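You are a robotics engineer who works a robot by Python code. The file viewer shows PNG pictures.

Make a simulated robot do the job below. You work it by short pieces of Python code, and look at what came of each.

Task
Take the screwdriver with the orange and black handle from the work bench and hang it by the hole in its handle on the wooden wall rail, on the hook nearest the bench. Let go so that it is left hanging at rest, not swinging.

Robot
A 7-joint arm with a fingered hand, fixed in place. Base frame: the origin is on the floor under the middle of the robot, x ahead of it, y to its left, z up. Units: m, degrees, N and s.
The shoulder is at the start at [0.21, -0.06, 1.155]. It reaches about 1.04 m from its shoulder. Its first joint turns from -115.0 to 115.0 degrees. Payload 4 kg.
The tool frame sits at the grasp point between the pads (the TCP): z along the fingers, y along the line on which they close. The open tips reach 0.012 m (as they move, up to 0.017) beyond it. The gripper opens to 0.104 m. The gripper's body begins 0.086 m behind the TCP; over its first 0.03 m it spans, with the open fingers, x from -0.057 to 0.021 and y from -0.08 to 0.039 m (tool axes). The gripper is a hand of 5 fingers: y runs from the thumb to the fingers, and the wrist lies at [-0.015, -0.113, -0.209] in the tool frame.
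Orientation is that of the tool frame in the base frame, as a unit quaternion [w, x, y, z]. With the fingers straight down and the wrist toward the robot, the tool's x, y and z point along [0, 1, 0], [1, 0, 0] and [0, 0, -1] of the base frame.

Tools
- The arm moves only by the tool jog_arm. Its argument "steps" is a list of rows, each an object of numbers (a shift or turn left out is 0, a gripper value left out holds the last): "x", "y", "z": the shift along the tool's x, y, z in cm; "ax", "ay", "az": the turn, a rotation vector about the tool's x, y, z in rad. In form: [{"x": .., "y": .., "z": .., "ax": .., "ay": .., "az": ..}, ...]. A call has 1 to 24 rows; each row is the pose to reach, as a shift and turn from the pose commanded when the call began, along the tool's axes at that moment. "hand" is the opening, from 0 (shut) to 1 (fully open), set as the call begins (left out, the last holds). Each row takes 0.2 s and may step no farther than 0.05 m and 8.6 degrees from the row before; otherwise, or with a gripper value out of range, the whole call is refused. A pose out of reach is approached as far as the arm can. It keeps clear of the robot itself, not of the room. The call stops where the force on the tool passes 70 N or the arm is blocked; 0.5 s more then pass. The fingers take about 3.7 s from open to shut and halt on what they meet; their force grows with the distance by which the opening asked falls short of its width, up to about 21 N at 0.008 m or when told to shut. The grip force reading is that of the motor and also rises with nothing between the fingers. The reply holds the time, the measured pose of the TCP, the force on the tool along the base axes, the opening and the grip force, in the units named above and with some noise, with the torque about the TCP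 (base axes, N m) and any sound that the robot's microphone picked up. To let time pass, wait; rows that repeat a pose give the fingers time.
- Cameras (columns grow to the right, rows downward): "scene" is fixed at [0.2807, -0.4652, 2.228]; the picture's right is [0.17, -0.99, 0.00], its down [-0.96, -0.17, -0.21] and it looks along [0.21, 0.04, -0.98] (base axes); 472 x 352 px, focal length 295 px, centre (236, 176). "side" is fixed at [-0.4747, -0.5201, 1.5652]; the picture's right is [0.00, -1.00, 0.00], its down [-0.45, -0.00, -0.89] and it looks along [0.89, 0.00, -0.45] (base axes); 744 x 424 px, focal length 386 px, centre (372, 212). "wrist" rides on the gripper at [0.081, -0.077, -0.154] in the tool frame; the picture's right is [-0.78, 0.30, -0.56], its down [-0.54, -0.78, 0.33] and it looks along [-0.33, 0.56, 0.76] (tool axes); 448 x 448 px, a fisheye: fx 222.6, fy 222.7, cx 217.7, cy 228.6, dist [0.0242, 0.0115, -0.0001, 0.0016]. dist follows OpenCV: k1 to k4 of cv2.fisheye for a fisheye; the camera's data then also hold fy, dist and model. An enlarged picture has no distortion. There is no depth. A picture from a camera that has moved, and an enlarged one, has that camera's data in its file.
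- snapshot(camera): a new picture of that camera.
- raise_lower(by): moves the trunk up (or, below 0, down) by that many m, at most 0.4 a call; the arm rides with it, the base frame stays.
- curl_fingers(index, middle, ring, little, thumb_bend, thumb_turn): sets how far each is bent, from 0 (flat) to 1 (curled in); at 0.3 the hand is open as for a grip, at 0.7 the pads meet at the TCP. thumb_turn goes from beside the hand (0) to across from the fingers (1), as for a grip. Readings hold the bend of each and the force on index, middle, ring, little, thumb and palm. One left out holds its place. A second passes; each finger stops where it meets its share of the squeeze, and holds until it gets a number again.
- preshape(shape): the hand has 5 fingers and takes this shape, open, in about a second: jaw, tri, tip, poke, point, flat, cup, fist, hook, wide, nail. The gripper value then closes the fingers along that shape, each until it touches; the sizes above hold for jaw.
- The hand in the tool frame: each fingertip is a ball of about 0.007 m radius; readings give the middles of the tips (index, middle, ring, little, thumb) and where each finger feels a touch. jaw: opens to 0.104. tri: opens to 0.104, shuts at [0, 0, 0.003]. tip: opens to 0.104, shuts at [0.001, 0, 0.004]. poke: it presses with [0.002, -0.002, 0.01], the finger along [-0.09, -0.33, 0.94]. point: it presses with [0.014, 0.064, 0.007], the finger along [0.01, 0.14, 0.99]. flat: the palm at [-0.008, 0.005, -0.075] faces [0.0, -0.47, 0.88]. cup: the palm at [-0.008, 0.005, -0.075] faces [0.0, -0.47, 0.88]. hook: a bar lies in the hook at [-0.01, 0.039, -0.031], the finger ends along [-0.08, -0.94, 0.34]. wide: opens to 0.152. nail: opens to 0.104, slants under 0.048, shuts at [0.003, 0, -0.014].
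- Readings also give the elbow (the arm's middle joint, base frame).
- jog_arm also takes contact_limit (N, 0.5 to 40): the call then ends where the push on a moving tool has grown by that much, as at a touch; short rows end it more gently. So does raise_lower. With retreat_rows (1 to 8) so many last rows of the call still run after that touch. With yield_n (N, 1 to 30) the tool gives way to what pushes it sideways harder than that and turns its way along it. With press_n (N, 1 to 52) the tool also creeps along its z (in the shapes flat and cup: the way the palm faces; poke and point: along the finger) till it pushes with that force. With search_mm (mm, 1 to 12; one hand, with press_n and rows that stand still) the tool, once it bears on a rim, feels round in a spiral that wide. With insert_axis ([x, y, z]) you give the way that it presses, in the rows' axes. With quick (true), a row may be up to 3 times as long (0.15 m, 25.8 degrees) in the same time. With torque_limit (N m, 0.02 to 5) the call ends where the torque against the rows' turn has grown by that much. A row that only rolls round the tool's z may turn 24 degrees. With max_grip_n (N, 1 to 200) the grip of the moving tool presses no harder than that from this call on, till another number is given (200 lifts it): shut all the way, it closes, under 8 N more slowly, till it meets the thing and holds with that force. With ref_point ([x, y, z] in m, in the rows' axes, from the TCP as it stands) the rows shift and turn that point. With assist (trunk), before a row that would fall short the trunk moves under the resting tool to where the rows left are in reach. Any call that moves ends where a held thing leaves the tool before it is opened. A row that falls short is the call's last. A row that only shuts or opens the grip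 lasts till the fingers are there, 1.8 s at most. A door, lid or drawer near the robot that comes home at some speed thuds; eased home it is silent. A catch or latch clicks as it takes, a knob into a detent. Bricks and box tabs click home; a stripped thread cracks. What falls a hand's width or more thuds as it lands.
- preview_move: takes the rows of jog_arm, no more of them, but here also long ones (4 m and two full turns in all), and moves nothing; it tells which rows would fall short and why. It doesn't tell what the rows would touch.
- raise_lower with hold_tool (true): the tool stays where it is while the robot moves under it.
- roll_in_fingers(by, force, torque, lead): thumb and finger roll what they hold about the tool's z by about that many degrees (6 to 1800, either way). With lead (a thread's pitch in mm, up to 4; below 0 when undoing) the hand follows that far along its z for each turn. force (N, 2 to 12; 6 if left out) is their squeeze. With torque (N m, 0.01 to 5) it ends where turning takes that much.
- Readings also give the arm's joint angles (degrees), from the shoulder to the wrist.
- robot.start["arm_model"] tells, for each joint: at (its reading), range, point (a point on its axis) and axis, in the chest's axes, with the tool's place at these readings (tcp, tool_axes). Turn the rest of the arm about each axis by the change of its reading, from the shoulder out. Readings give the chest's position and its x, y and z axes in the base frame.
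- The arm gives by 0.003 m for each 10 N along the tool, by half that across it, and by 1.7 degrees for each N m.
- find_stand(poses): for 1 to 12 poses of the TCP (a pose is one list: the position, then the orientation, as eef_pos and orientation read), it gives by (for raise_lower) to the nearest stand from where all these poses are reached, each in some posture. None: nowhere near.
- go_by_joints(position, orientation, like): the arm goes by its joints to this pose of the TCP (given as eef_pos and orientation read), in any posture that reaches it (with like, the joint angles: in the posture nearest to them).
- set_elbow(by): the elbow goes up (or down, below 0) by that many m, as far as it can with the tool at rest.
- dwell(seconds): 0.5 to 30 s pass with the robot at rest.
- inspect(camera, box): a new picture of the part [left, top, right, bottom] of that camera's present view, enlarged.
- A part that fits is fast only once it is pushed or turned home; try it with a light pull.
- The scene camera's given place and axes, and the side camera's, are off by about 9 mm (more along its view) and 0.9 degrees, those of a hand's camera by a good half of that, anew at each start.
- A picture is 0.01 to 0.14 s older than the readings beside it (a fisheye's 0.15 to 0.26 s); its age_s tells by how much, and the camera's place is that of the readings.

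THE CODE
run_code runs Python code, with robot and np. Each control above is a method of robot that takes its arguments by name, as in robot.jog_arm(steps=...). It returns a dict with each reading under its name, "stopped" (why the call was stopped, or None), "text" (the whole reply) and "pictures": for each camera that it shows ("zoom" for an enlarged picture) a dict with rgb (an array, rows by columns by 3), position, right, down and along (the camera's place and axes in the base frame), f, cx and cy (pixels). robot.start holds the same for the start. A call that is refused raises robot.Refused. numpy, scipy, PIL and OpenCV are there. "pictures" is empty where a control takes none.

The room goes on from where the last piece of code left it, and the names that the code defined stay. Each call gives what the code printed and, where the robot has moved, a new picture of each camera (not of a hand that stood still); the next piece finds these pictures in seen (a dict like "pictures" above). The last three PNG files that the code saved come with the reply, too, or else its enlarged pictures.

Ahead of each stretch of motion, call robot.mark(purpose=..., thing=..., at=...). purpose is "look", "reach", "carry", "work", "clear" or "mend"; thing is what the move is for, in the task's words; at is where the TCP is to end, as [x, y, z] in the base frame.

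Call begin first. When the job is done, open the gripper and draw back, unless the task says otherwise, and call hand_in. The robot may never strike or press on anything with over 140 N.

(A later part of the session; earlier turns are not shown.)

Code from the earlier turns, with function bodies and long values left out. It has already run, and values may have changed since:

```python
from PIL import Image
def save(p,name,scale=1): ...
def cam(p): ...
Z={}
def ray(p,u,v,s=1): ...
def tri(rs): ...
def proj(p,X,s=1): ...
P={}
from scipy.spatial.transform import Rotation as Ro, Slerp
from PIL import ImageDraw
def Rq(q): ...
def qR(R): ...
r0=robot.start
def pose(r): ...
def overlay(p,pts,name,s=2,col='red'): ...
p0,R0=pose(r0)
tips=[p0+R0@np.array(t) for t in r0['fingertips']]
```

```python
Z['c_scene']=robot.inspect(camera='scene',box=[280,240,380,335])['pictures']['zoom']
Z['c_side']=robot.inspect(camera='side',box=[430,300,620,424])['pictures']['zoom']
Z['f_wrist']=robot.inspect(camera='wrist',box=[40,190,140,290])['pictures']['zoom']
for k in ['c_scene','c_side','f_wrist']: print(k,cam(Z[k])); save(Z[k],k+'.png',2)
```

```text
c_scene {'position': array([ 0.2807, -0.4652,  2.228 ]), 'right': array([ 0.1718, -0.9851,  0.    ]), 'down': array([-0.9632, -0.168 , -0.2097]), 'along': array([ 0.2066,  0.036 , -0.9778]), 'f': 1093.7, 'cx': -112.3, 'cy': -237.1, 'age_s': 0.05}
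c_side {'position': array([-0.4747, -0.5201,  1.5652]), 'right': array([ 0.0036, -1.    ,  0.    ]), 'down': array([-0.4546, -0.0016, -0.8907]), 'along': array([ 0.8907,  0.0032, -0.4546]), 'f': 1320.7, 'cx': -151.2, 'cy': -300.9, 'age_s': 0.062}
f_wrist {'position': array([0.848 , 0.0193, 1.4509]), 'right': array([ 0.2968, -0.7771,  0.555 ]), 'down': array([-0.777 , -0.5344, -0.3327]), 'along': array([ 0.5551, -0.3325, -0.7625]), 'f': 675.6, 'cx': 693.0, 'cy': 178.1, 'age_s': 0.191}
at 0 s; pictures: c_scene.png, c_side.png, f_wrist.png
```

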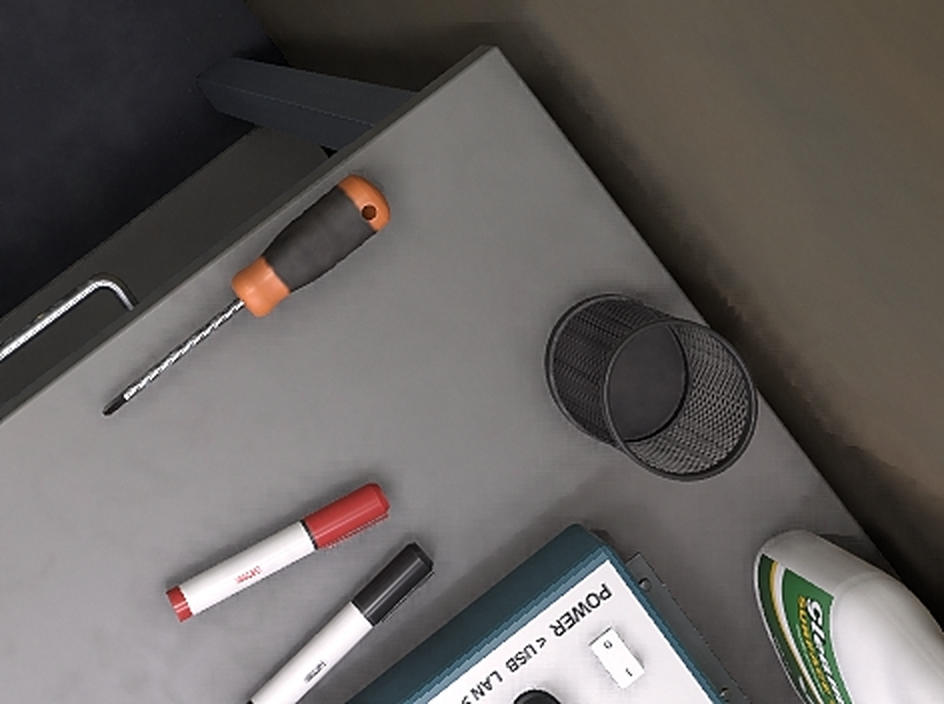

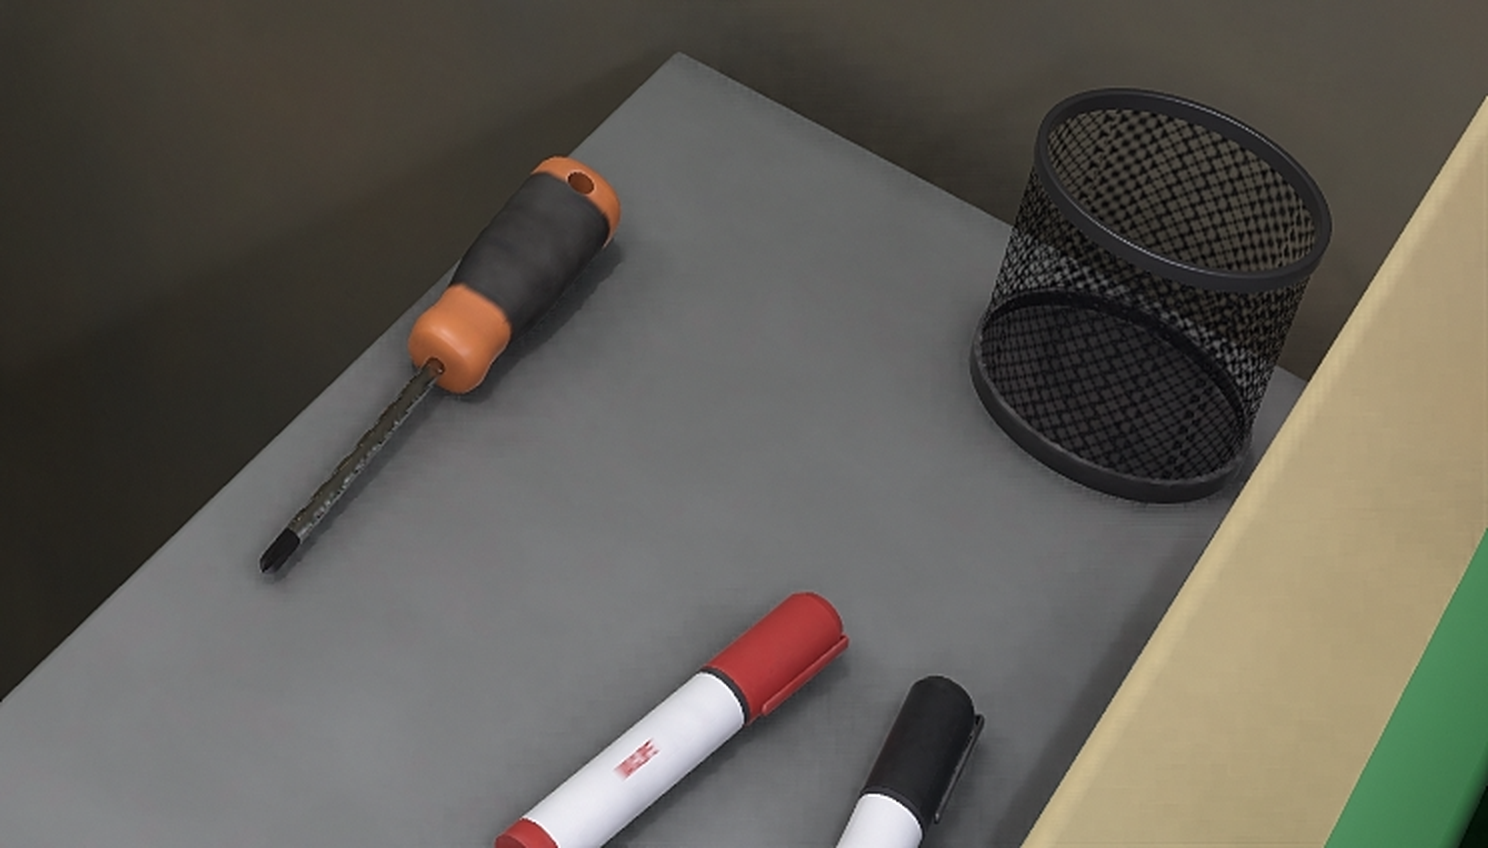

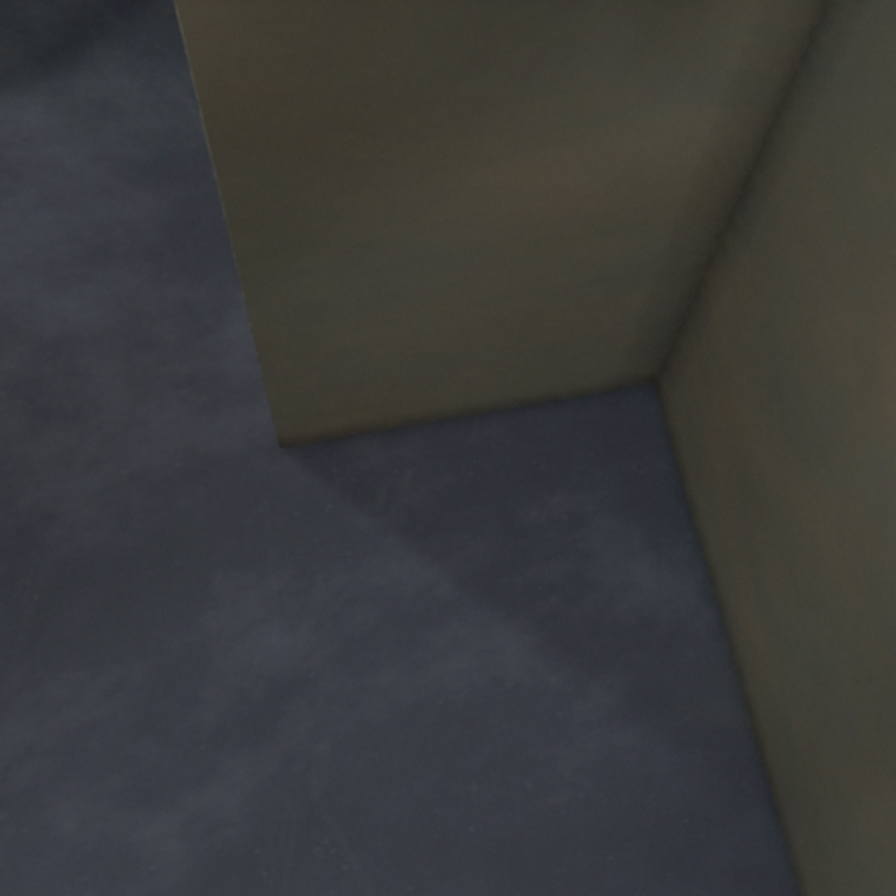

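```python
from scipy.optimize import least_squares
CN=['scene','side','wrist']
def cname(k): return [c for c in CN if c in k][0]
def corr(p,c):
    B=np.array([p['right'],p['down'],p['along']],float).T
    U,_,Vt=np.linalg.svd(B);B=U@Vt
    B2=B@Ro.from_rotvec(c[3:]).as_matrix()
    q=dict(p);q['position']=np.array(p['position'])+B@c[:3];q['right'],q['down'],q['along']=B2.T
    return q
OBS=[] # name,key,u,v,sigma(px at 2x)
def ob(n,k,u,v,s=2.): OBS.append((n,k,u,v,s))
for n,k,a,b,s in [('hole','h',(611,262),(921,169),2),('tip','sd',(222,586),(476,757),4),('neck','sd',(459,394),(742,440),6),
  ('t4','hk',(175.5,479),(317,356),1.5),('b4','hk',(238,451),(405,474),5),('a4','hk',(503,259),(758,382),5),('cft','hk',(782,516),(1240,259),4),('cfb','hk',(708,583),(1205,718),5),('bc','c',(496,48),(679,53),2),('logo','c',(248,574),(636,759),2)]:
    ob(n,k+'_scene',*a,s);ob(n,k+'_side',*b,s)
ob('t1','r1_scene',230.5,344.5,1);ob('t2','r1_scene',457,641.5,1);ob('t2','r2_scene',130.5,186,1);ob('t3','r2_scene',457,614,1)
ob('t1','rail_side',78,289,1.5);ob('t2','rail_side',336,352.5,1.5);ob('t3','rail_side',638.5,427.5,1.5);ob('t4','rail_side',998.5,515.5,1.5);ob('t1','hand_side',1311,657,1.5)
ob('t1','r_wrist',104,220.5,1.5);ob('t2','r_wrist',315.5,716.5,2)
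ob('cft1','r1_scene',308,69,2);ob('cft1','rail_side',155,203,2);ob('cfb1','r1_scene',319,165,2);ob('cfb1','rail_side',163,355,2)
ob('b1','r1_scene',275,350,2);ob('b1','rail_side',120,331,2);ob('b1','r_wrist',73,175,3)
ob('b2','r2_scene',187,184,2);ob('b2','rail_side',378,397,2);ob('b2','r_wrist',253,606,3)
ob('a2','r2_scene',385,53,3);ob('a2','rail_side',528,371,3);ob('a2','r_wrist',273,420,4)
# fingertips (ball middles)
TOOLP={}  # name -> (prior tool position, sigma)
POSE={}
for k in ['hand_scene','hand_side','hand_wrist']: POSE[k]=(p0,R0)
for n,t in zip(['ix','mi','ri','li','th'],r0['fingertips']): TOOLP[n]=(np.array(t),0.0005)
ob('ix','hand_side',729,654,5);ob('mi','hand_side',791,659,5);ob('ri','hand_side',847,644,5);ob('li','hand_side',892,574,5);ob('th','hand_side',620,737,5)
ob('th','hand_scene',451,570,5);ob('ri','hand_scene',626,232,5)
ob('ix','hand_wrist',348,178,6);ob('mi','hand_wrist',401,218,6);ob('ri','hand_wrist',465,249,6);ob('li','hand_wrist',572,269,6);ob('th','hand_wrist',192,756,10)
HK=['t1','t2','t3','t4','b1','b2','b3','b4','a1','a2','a3','a4']
def hookpts(h):
    t4=h[:3];yaw,sp,Lt,at,Lr,ar=h[3:]
    n=np.array([np.cos(yaw),np.sin(yaw),0]); e=np.array([-n[1],n[0],0]); up=np.array([0,0,1.])
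    out={}
    for i in range(4):
        t=t4+e*sp*(3-i); b=t+Lt*(n*np.cos(at)-up*np.sin(at)); a=b+Lr*(n*np.cos(ar)-up*np.sin(ar))
        out['t%d'%(i+1)]=t;out['b%d'%(i+1)]=b;out['a%d'%(i+1)]=a
    return out
EXTRA=[]
def BA(verbose=True):
    global C,W,H,COV
    names=sorted({o[0] for o in OBS if o[0] not in HK})
    x0=[np.zeros(18),np.r_[P['hk_tip'],-np.pi/4,0.14,0.026,np.pi/4,0.068,0]]
    for n in names:
        if n in TOOLP: x0.append(TOOLP[n][0])
        else: x0.append(tri([ray(Z[o[1]],o[2],o[3],2) for o in OBS if o[0]==n])[0])
    x0=np.concatenate(x0)
    def unpack(x):
        C={c:x[6*i:6*i+6] for i,c in enumerate(CN)}; W=hookpts(x[18:27])
        for i,n in enumerate(names): W[n]=x[27+3*i:30+3*i]
        return C,W
    def res(x):
        C,W=unpack(x); cams={k:corr(Z[k],C[cname(k)]) for k in {o[1] for o in OBS}}; r=[]
        for n,k,u,v,s in OBS:
            X=W[n]
            if n in TOOLP: X=POSE[k][0]+POSE[k][1]@X
            r+=list((proj(cams[k],X,2)-[u,v])/s)
        for c,f in zip(CN,[1,1,.55]): r+=list(C[c]/(f*np.array([.006,.006,.009,.011,.011,.011])))
        for n in TOOLP:
            if n in W: r+=list((W[n]-TOOLP[n][0])/TOOLP[n][1])
        r+=[(W['cft'][2]-W['cft1'][2])/.0005,(W['cfb'][2]-W['cfb1'][2])/.0005]
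        for f in EXTRA: r+=list(f(W))
        return np.array(r)
    s=least_squares(res,x0,x_scale=0.01)
    C,W=unpack(s.x);H=s.x[18:27];COV=np.linalg.inv(s.jac.T@s.jac);sd=np.sqrt(np.diag(COV))
    if verbose:
        print('cost',2*s.cost,'n',len(s.fun)-len(x0))
        for c in CN: print(c,C[c][:3]*1000,np.degrees(C[c][3:]))
        print('hook',H[:3],sd[18:21],'yaw',np.degrees([H[3],sd[21]]),'sp',H[4],'Lt',H[5],'at',np.degrees([H[6],sd[24]]),'Lr',H[7],'ar',np.degrees(H[8]))
        for i,n in enumerate(names): print(n,W[n],sd[27+3*i:30+3*i]*1000)
        for i,o in enumerate(OBS):
            if np.abs(s.fun[2*i:2*i+2]).max()>2: print('  big',o,s.fun[2*i:2*i+2])
BA()
def cc(k): return corr(Z[k],C[cname(k)])
```

```text
cost 25.026239594585068 n 78
scene [ 3.8492 -0.6348  7.5953] [-0.0627 -0.4437  0.0365]
side [-1.3201  0.5289  2.6997] [-0.1466 -0.5933 -0.8604]
wrist [-2.8846  1.7734 -3.3948] [-0.4235  0.147   0.3463]
hook [ 0.5345 -0.5673  1.3176] [0.0025 0.0023 0.0007] yaw [-44.8214   0.194 ] sp 0.14986379644384112 Lt 0.024516462388749945 at [44.9805  0.7341] Lr 0.06782892243304844 ar 0.16429638184671178
bc [ 0.3241 -0.8869  0.878 ] [4.9217 4.3481 3.9848]
cfb [ 0.5443 -0.6816  1.271 ] [3.0037 2.7517 1.2105]
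cfb1 [ 0.9664 -0.2564  1.271 ] [1.7915 1.0926 1.2184]
cft [ 0.5438 -0.6808  1.329 ] [2.846  2.7092 1.0943]
cft1 [ 0.965  -0.2574  1.329 ] [1.6431 1.0882 1.1166]
hole [ 0.2191 -0.8152  0.91  ] [4.7612 4.1071 3.4457]
ix [0.0058 0.0585 0.0026] [0.4595 0.4826 0.4653]
li [-0.0429  0.0568 -0.0198] [0.4615 0.4815 0.4631]
logo [ 0.0129 -0.7758  0.8938] [5.3169 4.4609 4.4542]
mi [-0.0108  0.0592  0.0036] [0.4603 0.4827 0.4654]
neck [ 0.156  -0.7537  0.8894] [5.142  4.2045 4.4071]
ri [-0.0277  0.0596 -0.0007] [0.452  0.474  0.4606]
th [-0.0002 -0.0595  0.0015] [0.4566 0.4754 0.4672]
tip [ 0.0813 -0.6856  0.8823] [5.0431 4.016  4.2212]
at 0 s; pictures: none, as the robot has not moved
```

```python
def unit(v): v=np.array(v,float); return v/np.linalg.norm(v)
def frame(xdir,zdir):
    z=unit(zdir);x=unit(np.array(xdir)-z*(z@np.array(xdir)));return np.array([x,np.cross(z,x),z]).T
CMD=[p0.copy(),R0.copy()]
def rows_of(poses,base=None):
    p,R=base or CMD; out=[]
    for q,S in poses:
        d=R.T@(q-p)*100; a=Ro.from_matrix(R.T@S).as_rotvec()
        out.append(dict(zip(['x','y','z','ax','ay','az'],map(float,np.r_[d,a]))))
    return out
def chk(poses,base=None):
    p,R=base or CMD;m=[0,0]
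    for q,S in poses:
        m[0]=max(m[0],np.linalg.norm(q-p));m[1]=max(m[1],np.degrees(Ro.from_matrix(R.T@S).magnitude()));p,R=q,S
    return m
def prof(n,ramp):
    w=np.array([min(1,(i+.7)/ramp,(n-i-.3)/ramp) for i in range(n)]);return np.cumsum(w)/w.sum()
def bez(ctrl,Ra,Rb,n,ramp=2,rs=lambda s:s):
    t=np.linspace(0,1,400);c=[np.outer(np.ones_like(t),x) for x in ctrl]
    while len(c)>1: c=[(1-t)[:,None]*a+t[:,None]*b for a,b in zip(c,c[1:])]
    c=c[0];L=np.r_[0,np.cumsum(np.linalg.norm(np.diff(c,axis=0),axis=1))];L=L/L[-1] if L[-1]>1e-9 else t
    w=Ro.from_matrix(Ra.T@Rb).as_rotvec()
    return [(np.array([np.interp(s,L,c[:,j]) for j in range(3)]),Ra@Ro.from_rotvec(w*rs(s)).as_matrix()) for s in prof(n,ramp)]
ax=np.array([np.cos(np.radians(-43)),np.sin(np.radians(-43)),0])
Rg=frame(ax,[0,0,-1]); pg=W['hole']-ax*0.04; pg[2]=0.90
ppre=pg+[0,0,0.085]
nw=np.array([np.cos(H[3]),np.sin(H[3]),0]);up=np.array([0,0,1.])
path=bez([p0,(p0+ppre)/2-nw*0.14+up*0.02,ppre],R0,Rg,24,2.3)
print(ppre,chk(path))
print(robot.preview_move(steps=rows_of(path))['text'])
R45=frame(up,nw-up);R90=frame(up,nw)
poses=[list(pg)+qR(Rg),list(W['t4']-R45@[0.04,0,0.05])+qR(R45),list(W['t4']-R45@[0.04,0,0.0])+qR(R45),list(W['b4']-R90@[0.04,0,0])+qR(R90),list(W['b4']-R90@[0.04,0,0.08])+qR(R90)]
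print(robot.find_stand(poses=[[float(x) for x in p] for p in poses])['text'])
```

```text
[ 0.1898 -0.7879  0.985 ] [np.float64(0.04929861139310605), np.float64(6.014316349158938)]
every row is in reach
fingertips at the last pose, as now bent (base frame): [[0.157, -0.836, 0.983], [0.144, -0.826, 0.982], [0.132, -0.814, 0.986], [0.122, -0.802, 1.005], [0.232, -0.747, 0.984]]
by: 0.0
at 0 s; pictures: scene, wrist, side
```

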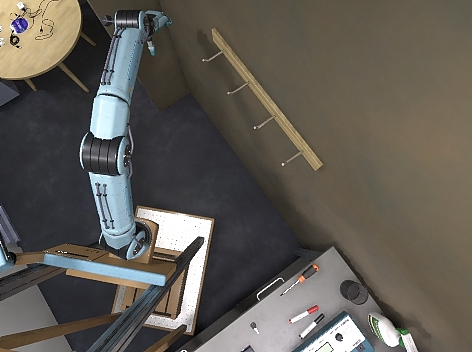

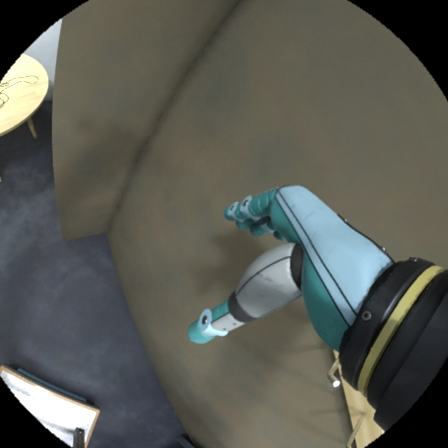

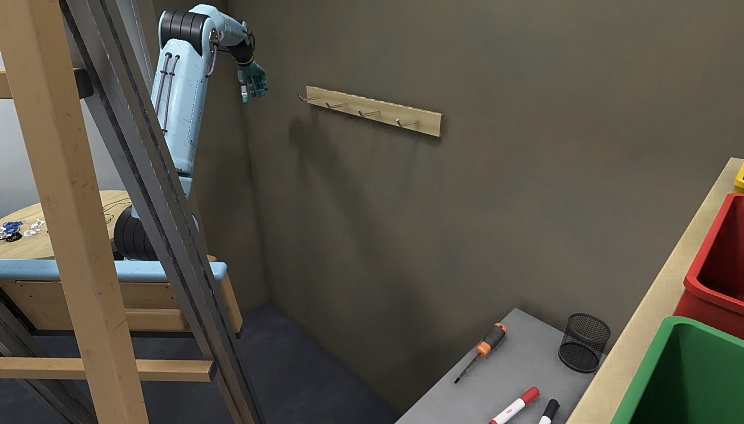

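```python
LOG=[]
def go(poses,**kw):
    r=robot.jog_arm(steps=rows_of(poses),**kw); LOG.append(r)
    if r['stopped'] or any(k in kw for k in ['yield_n','press_n']): CMD[:]=pose(r)
    else: CMD[:]=[poses[-1][0].copy(),poses[-1][1].copy()]
    print(r['text']); return r
robot.mark(purpose='reach',thing='screwdriver with the orange and black handle',at=[float(x) for x in ppre])
r1=go(path,hand=0.68)
p1,R1=pose(r1)
def zoom(key,X,half,r=None):
    c=cname(key)
    p=robot.snapshot(camera=c)['pictures'][c]; q=corr(p,C[c])
    d=np.array(X)-q['position']; x,y,z=d@q['right'],d@q['down'],d@q['along']
    if c=='wrist':
        th=np.arctan2(np.hypot(x,y),z);k=p['dist'];td=th*(1+k[0]*th**2+k[1]*th**4+k[2]*th**6+k[3]*th**8)
        u=p['cx']+p['f']*td*x/np.hypot(x,y);v=p['cy']+p['f']*td*y/np.hypot(x,y)
    else: u,v=proj(q,X)
    h,w=p['rgb'].shape[:2]
    Z[key]=robot.inspect(camera=c,box=[int(max(0,u-half)),int(max(0,v-half)),int(min(w,u+half)),int(min(h,v+half))])['pictures']['zoom']
    POSE[key]=pose(r or LOG[-1]); save(Z[key],key+'.png',2)
zoom('p_wrist',W['hole']-ax*0.06,100)
zoom('p_side',(p1+W['hole'])/2,55)
zoom('p_scene',p1,32)
tips=[p1+R1@np.array(t) for t in r1['fingertips']]
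for k in ['p_wrist','p_side','p_scene']:
    overlay(cc(k),tips+[W[n] for n in ['hole','tip','neck','bc','logo']],k+'.png')
```

```text
clock: 5.5
eef_pos: [0.1914, -0.7908, 0.9859]
orientation: [0.0, 0.931, -0.364, 0.003]
contact_force: [0.0, 0.1, 0.7]
ft_torque: [0.04, 0.0, 0.0]
width: 0.071
grasp_force: 0.0
shape: jaw
bend: [0.43, 0.43, 0.43, 0.43, 0.42, 0.99]
finger forces: [0.0, 0.1, 0.1, 0.0, 0.0, 0.0]
fingertips: [[0.0057, 0.0419, 0.0035], [-0.0111, 0.0424, 0.0042], [-0.0271, 0.0429, 0.0001], [-0.0416, 0.045, -0.013], [-0.0001, -0.0431, 0.0024]]
joint angles: [78.1, 46.5, -11.8, 86.5, -41.5, 27.7, 82.3]
elbow: [0.2721, -0.3885, 1.4178]
joints allow a turn about the tool's z of: [90.0, -50.0]
trunk travel left (down, up): [-0.69, 0.22]
chest position: [0.2098, -0.0023, 1.1539]
chest axes: [[1.0, -0.0002, -0.0005], [0.0002, 1.0, 0.0014], [0.0005, -0.0014, 1.0]]
at 6 s; pictures: scene, wrist, side, p_wrist.png, p_side.png, p_scene.png
```

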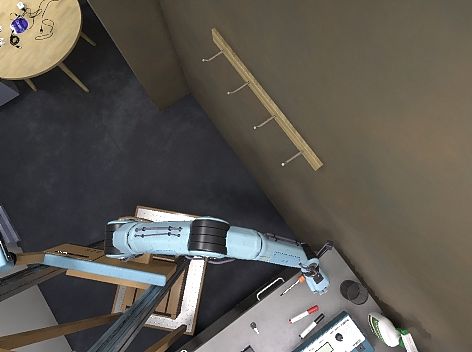

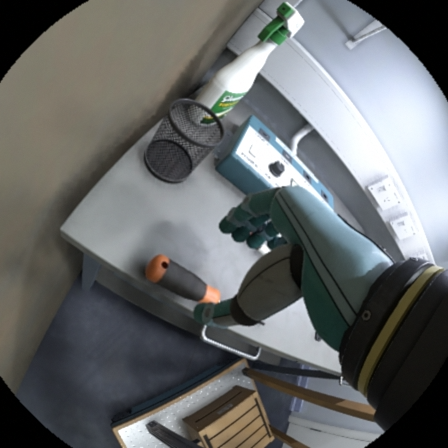

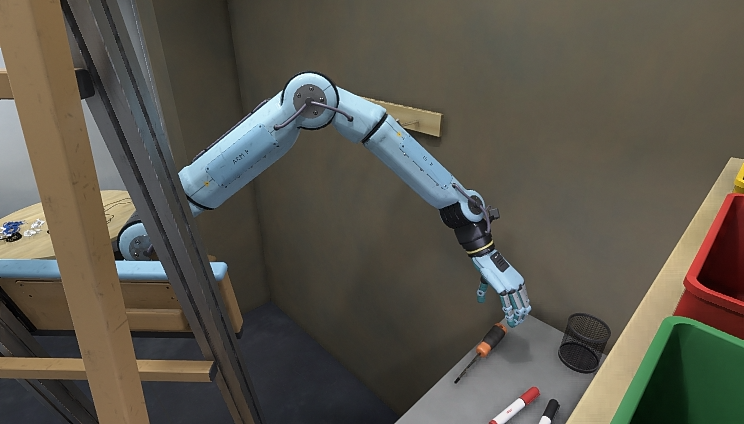

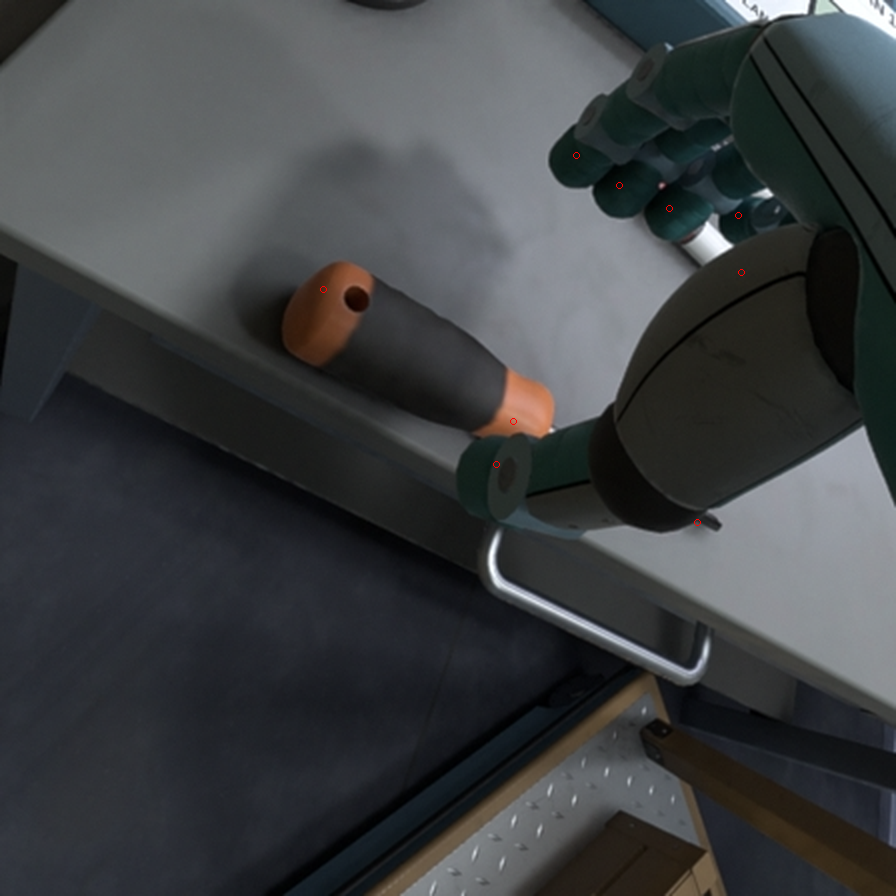

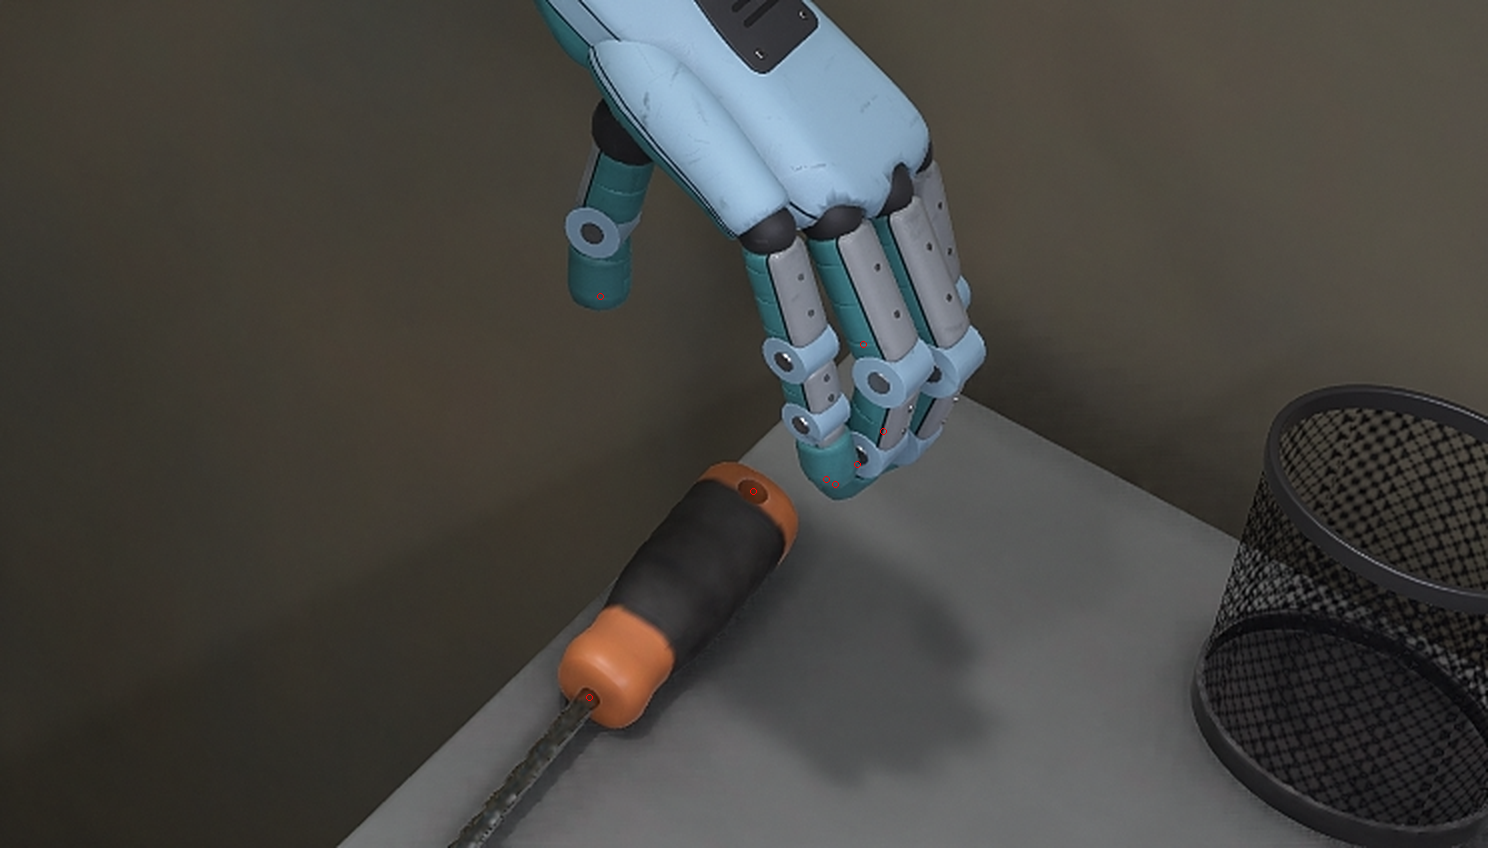

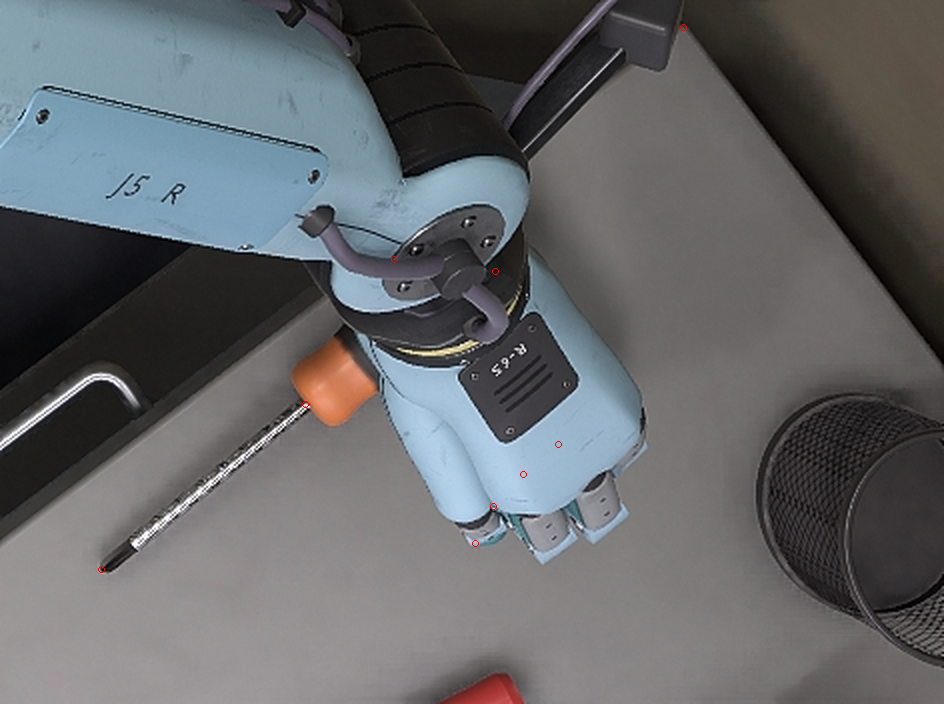

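```python
zoom('p2_wrist',W['hole']-ax*0.045,48)
zoom('p3_wrist',W['bc'],30)
Z['f_scene']=robot.inspect(camera='scene',box=[145,80,205,125])['pictures']['zoom'];save(Z['f_scene'],'f_scene.png',2)
for k in ['p_wrist','p2_wrist','p3_wrist']: print(cam(Z[k]), R1.T@(Z[k]['position']-p1))
print(R0.T@(Z['hand_wrist']['position']-p0))
r=robot.snapshot(camera='wrist');print(r.keys(),r['text'])
```

```text
{'position': array([ 0.3042, -0.7882,  1.1412]), 'right': array([-0.7739,  0.3086,  0.5531]), 'down': array([ 0.1344,  0.9334, -0.3329]), 'along': array([-0.6189, -0.1832, -0.7638]), 'f': 386.3, 'cx': 272.1, 'cy': 84.3, 'age_s': 0.193} [ 0.082  -0.0788 -0.1547]
{'position': array([ 0.3042, -0.7882,  1.1412]), 'right': array([-0.7739,  0.3086,  0.5531]), 'down': array([ 0.1344,  0.9334, -0.3329]), 'along': array([-0.6189, -0.1832, -0.7638]), 'f': 930.7, 'cx': 358.8, 'cy': -18.6, 'age_s': 0.193} [ 0.082  -0.0788 -0.1547]
{'position': array([ 0.3042, -0.7882,  1.1412]), 'right': array([-0.7739,  0.3086,  0.5531]), 'down': array([ 0.1344,  0.9334, -0.3329]), 'along': array([-0.6189, -0.1832, -0.7638]), 'f': 929.5, 'cx': 1094.6, 'cy': 244.0, 'age_s': 0.193} [ 0.082  -0.0788 -0.1547]
[ 0.0821 -0.0753 -0.1557]
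dict_keys(['stopped', 'text', 'taken', 'pictures']) taken
at 6 s; pictures: p2_wrist.png, p3_wrist.png, f_scene.png
```

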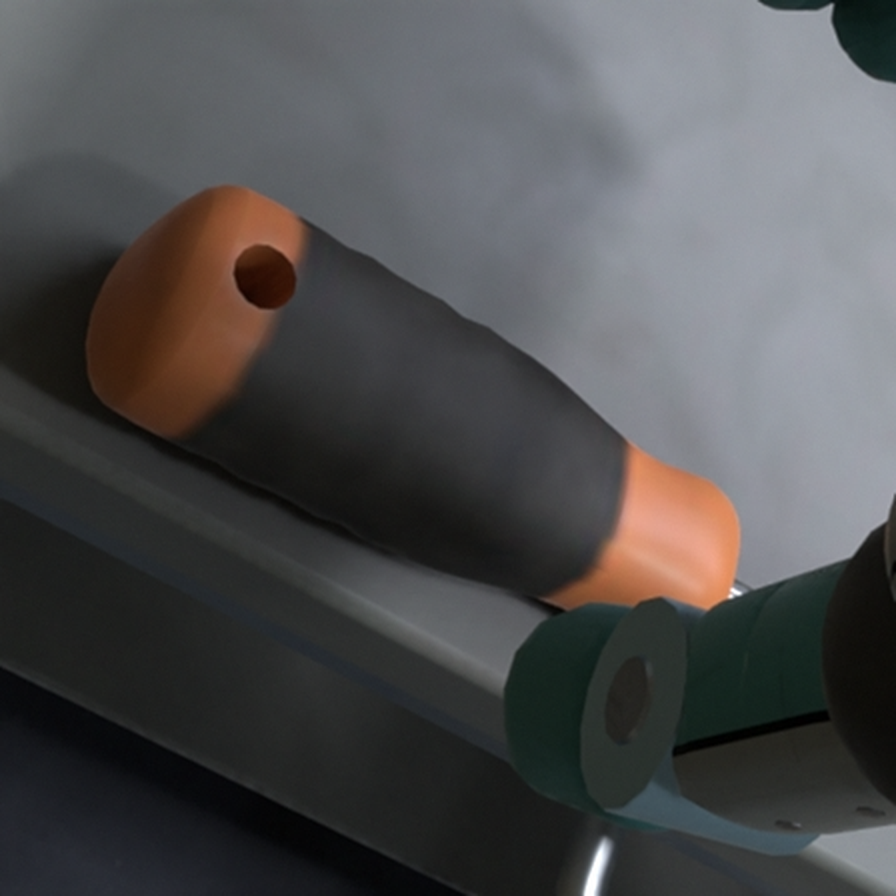

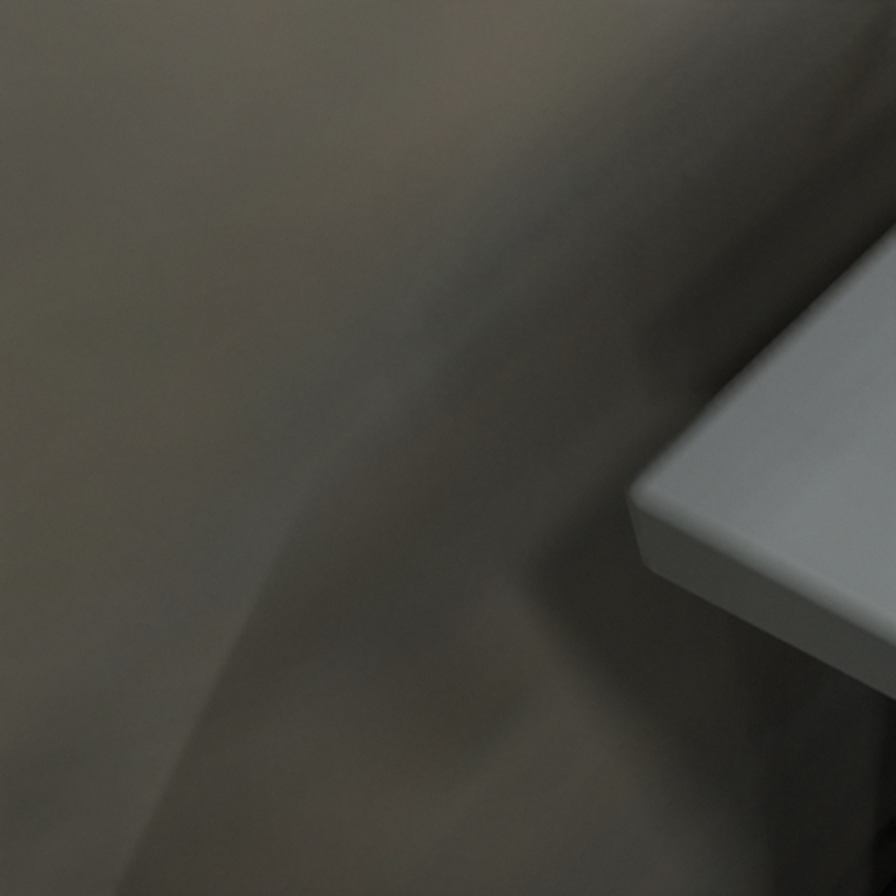

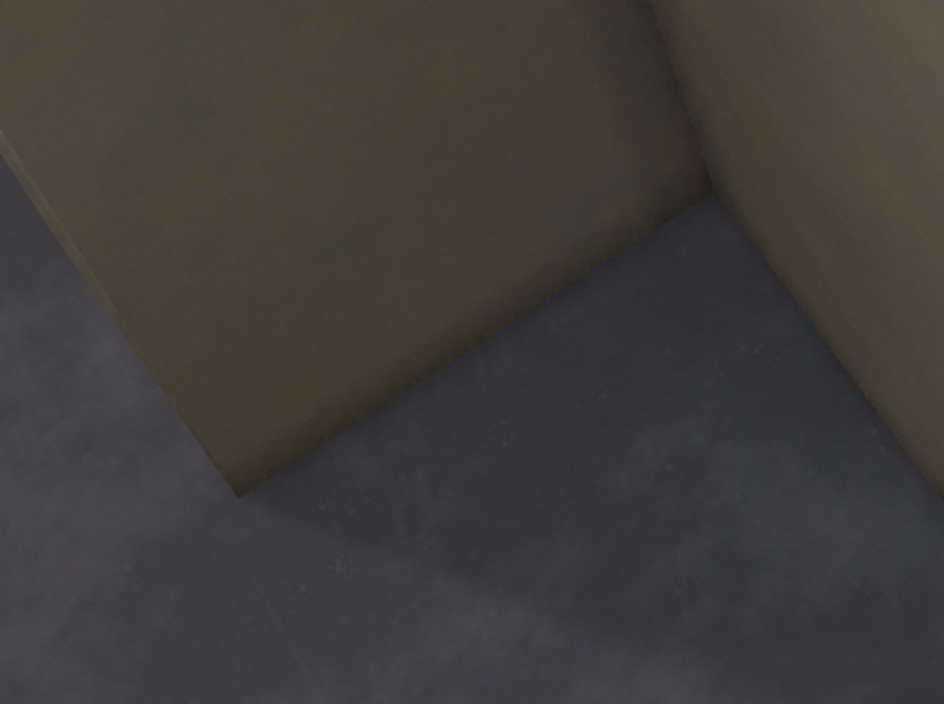

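```python
def Bof(p):
    B=np.array([p['right'],p['down'],p['along']],float).T;U,_,Vt=np.linalg.svd(B);return U@Vt
print(Rg.T@(Z['p_wrist']['position']-ppre)); print(Rg.T@Bof(Z['p_wrist'])); print(R1.T@Bof(Z['p_wrist'])); print(R0.T@Bof(Z['hand_wrist']))
print(cam(seen['wrist']));print(cam(r1['pictures']['wrist']) if r1['pictures'] else None);print(cam(r0['pictures']['wrist']))
MT=np.array([0.081,-0.077,-0.154])
MR=Ro.from_matrix([R1.T@Bof(Z['p_wrist']),R0.T@Bof(Z['hand_wrist'])]).mean().as_matrix()
def cpose(p):
    R=Bof(p)@MR.T; return np.array(p['position'])-R@MT,R
print(cpose(Z['hand_wrist'])[0],cpose(Z['p_wrist'])[0])
ob('hole','p2_wrist',265.5,276.5,3);ob('tip','p_wrist',719,526,3);ob('bc','p3_wrist',633,494,5)
ob('f1','f_scene',240,497,3);ob('f1','f_wrist',280,446,2);ob('f2','f_scene',713,190,4);ob('f2','f_wrist',658,379,3)
EXTRA.append(lambda W:[W['f1'][2]/.002,W['f2'][2]/.002])
for n,t in zip(['ix1','mi1','ri1','li1','th1'],r1['fingertips']): TOOLP[n]=(np.array(t),0.0005)
ob('th1','p_side',600,283,7);ob('li1','p_side',826,464,7)
ob('ix1','p_wrist',577,160,4);ob('mi1','p_wrist',620,191,4);ob('ri1','p_wrist',670,215,4)
BA()
```

```text
[ 0.0838 -0.0778 -0.1562]
[[-0.7765 -0.5383 -0.3277]
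 [ 0.3021 -0.7743  0.5561]
 [-0.5531  0.3328  0.7638]]
[[-0.7749 -0.5362 -0.3348]
 [ 0.2969 -0.7763  0.5561]
 [-0.558   0.3315  0.7607]]
[[-0.7755 -0.537  -0.332 ]
 [ 0.2982 -0.775   0.5571]
 [-0.5565  0.333   0.7612]]
{'position': array([ 0.3042, -0.7882,  1.1412]), 'right': array([-0.7739,  0.3086,  0.5531]), 'down': array([ 0.1344,  0.9334, -0.3329]), 'along': array([-0.6189, -0.1832, -0.7638]), 'f': 222.6, 'cx': 217.7, 'cy': 228.6, 'fy': 222.7, 'dist': array([ 0.0242,  0.0115, -0.0001,  0.0016]), 'model': 'fisheye', 'age_s': 0.193}
None
{'position': array([0.848 , 0.0193, 1.4509]), 'right': array([ 0.2968, -0.7771,  0.555 ]), 'down': array([-0.777 , -0.5344, -0.3327]), 'along': array([ 0.5551, -0.3325, -0.7625]), 'f': 222.6, 'cx': 217.7, 'cy': 228.6, 'fy': 222.7, 'dist': array([ 0.0242,  0.0115, -0.0001,  0.0016]), 'model': 'fisheye', 'age_s': 0.191}
[ 0.9247 -0.0615  1.2966] [ 0.1932 -0.7899  0.9867]
cost 37.40798526547101 n 98
scene [ 7.3819 -3.2541  3.129 ] [-0.3857 -0.7656  0.3898]
side [-4.1266 -1.4783 -2.1978] [-0.3661 -0.5414 -0.5334]
wrist [-3.8122  0.9044 -4.9252] [-0.3537  0.3268  0.6547]
hook [ 0.5309 -0.5668  1.3173] [0.001  0.0007 0.0006] yaw [-45.0916   0.083 ] sp 0.15031061044739327 Lt 0.024576333230937084 at [45.357   0.7179] Lr 0.06787702028566991 ar 0.43548480260524564
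bc [ 0.315  -0.8827  0.8787] [0.9954 0.9593 2.1594]
cfb [ 0.5398 -0.6811  1.2702] [1.4175 0.8385 0.9537]
cfb1 [ 0.965  -0.2568  1.2702] [1.3524 0.7893 0.9739]
cft [ 0.5398 -0.6806  1.3281] [1.3289 0.8264 0.8665]
cft1 [ 0.964  -0.2581  1.3282] [1.3271 0.7834 0.9054]
f1 [1.1569 0.3331 0.    ] [3.4877 3.1615 1.9862]
f2 [1.3669 0.1232 0.0001] [4.0065 3.3968 1.9887]
hole [ 0.2107 -0.8111  0.9113] [0.781  0.5577 1.3069]
ix [0.0059 0.0586 0.0026] [0.4565 0.4803 0.4635]
ix1 [0.0057 0.0419 0.0035] [0.4688 0.4753 0.4831]
li [-0.0429  0.0569 -0.0199] [0.4589 0.4796 0.4599]
li1 [-0.0416  0.0449 -0.013 ] [0.4937 0.485  0.4936]
logo [ 0.0043 -0.7707  0.8971] [1.3068 0.9442 2.0405]
mi [-0.0107  0.0593  0.0036] [0.458  0.4807 0.4636]
mi1 [-0.0111  0.0423  0.0042] [0.4714 0.4756 0.4826]
neck [ 0.1476 -0.7493  0.8915] [1.9281 1.3688 2.8013]
ri [-0.0277  0.0597 -0.0007] [0.4488 0.4703 0.4574]
ri1 [-0.0272  0.0428  0.0001] [0.4735 0.4756 0.481 ]
th [-0.     -0.0595  0.0015] [0.449  0.4644 0.4636]
th1 [-0.0002 -0.0432  0.0024] [0.4942 0.4879 0.4936]
tip [ 0.0733 -0.6811  0.885 ] [1.1266 0.8601 1.4747]
at 6 s; pictures: none, as the robot has not moved
```

```python
import cv2
from scipy import ndimage as ndi
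def orange(k,up_=2):
    im=cv2.resize(Z[k]['rgb'],None,fx=up_,fy=up_,interpolation=cv2.INTER_CUBIC).astype(float)
    sc=ndi.gaussian_filter(im[...,0]-im[...,2],1)
    loc=ndi.maximum_filter(sc,15);lo=ndi.minimum_filter(sc,15)
    m=((sc>(loc+lo)/2)&(loc>45))|(lo>30)
    m=ndi.binary_fill_holes(ndi.binary_opening(m,iterations=2))
    cs,_=cv2.findContours(m.astype(np.uint8),cv2.RETR_EXTERNAL,cv2.CHAIN_APPROX_NONE)
    return [c[:,0,:].astype(float)+.5 for c in cs if cv2.contourArea(c)>1500]
def planeof(k,a,b):
    o,d1=ray(cc(k),*a,2);_,d2=ray(cc(k),*b,2);n=unit(np.cross(d1,d2));return n,n@o
n1,d1=planeof('sd_scene',(258,557),(459,394));n2,d2=planeof('sd_side',(524,700),(742,440))
A=unit(np.cross(n1,n2));A*=np.sign(A@ax)
O=np.linalg.solve(np.array([n1,n2,A]),[d1,d2,A@W['hole']])
Rs=frame(A,-up+A*(A@up))
print(A,np.degrees(np.arctan2(A[1],A[0])),np.degrees(np.arcsin(A[2])),O,Rs.T@(W['hole']-O),Rs.T@(W['tip']-O),Rs.T@(W['neck']-O))
for k in ['h_scene','h_side','p2_wrist']:
    im=Image.fromarray(Z[k]['rgb']);im=im.resize((im.width*2,im.height*2),Image.LANCZOS);im=im.point(lambda v:int(255*(v/255)**.55));d=ImageDraw.Draw(im)
    for c in orange(k):
        for u,v in c[::4]: d.point([u,v],fill='cyan')
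    for s in np.arange(-0.12,0.021,0.01):
        u,v=proj(cc(k),O+A*s,2);d.ellipse([u-2,v-2,u+2,v+2],outline='red')
    im.save('o_'+k+'.png')
```

```text
[ 0.7347 -0.6749  0.0681] -42.56987816358382 3.9054040252202626 [ 0.2132 -0.8097  0.8984] [-0.      0.0027 -0.013 ] [-0.1905 -0.0001  0.0004] [-0.0894 -0.0002  0.0008]
at 6 s; pictures: o_h_scene.png, o_h_side.png, o_p2_wrist.png
```

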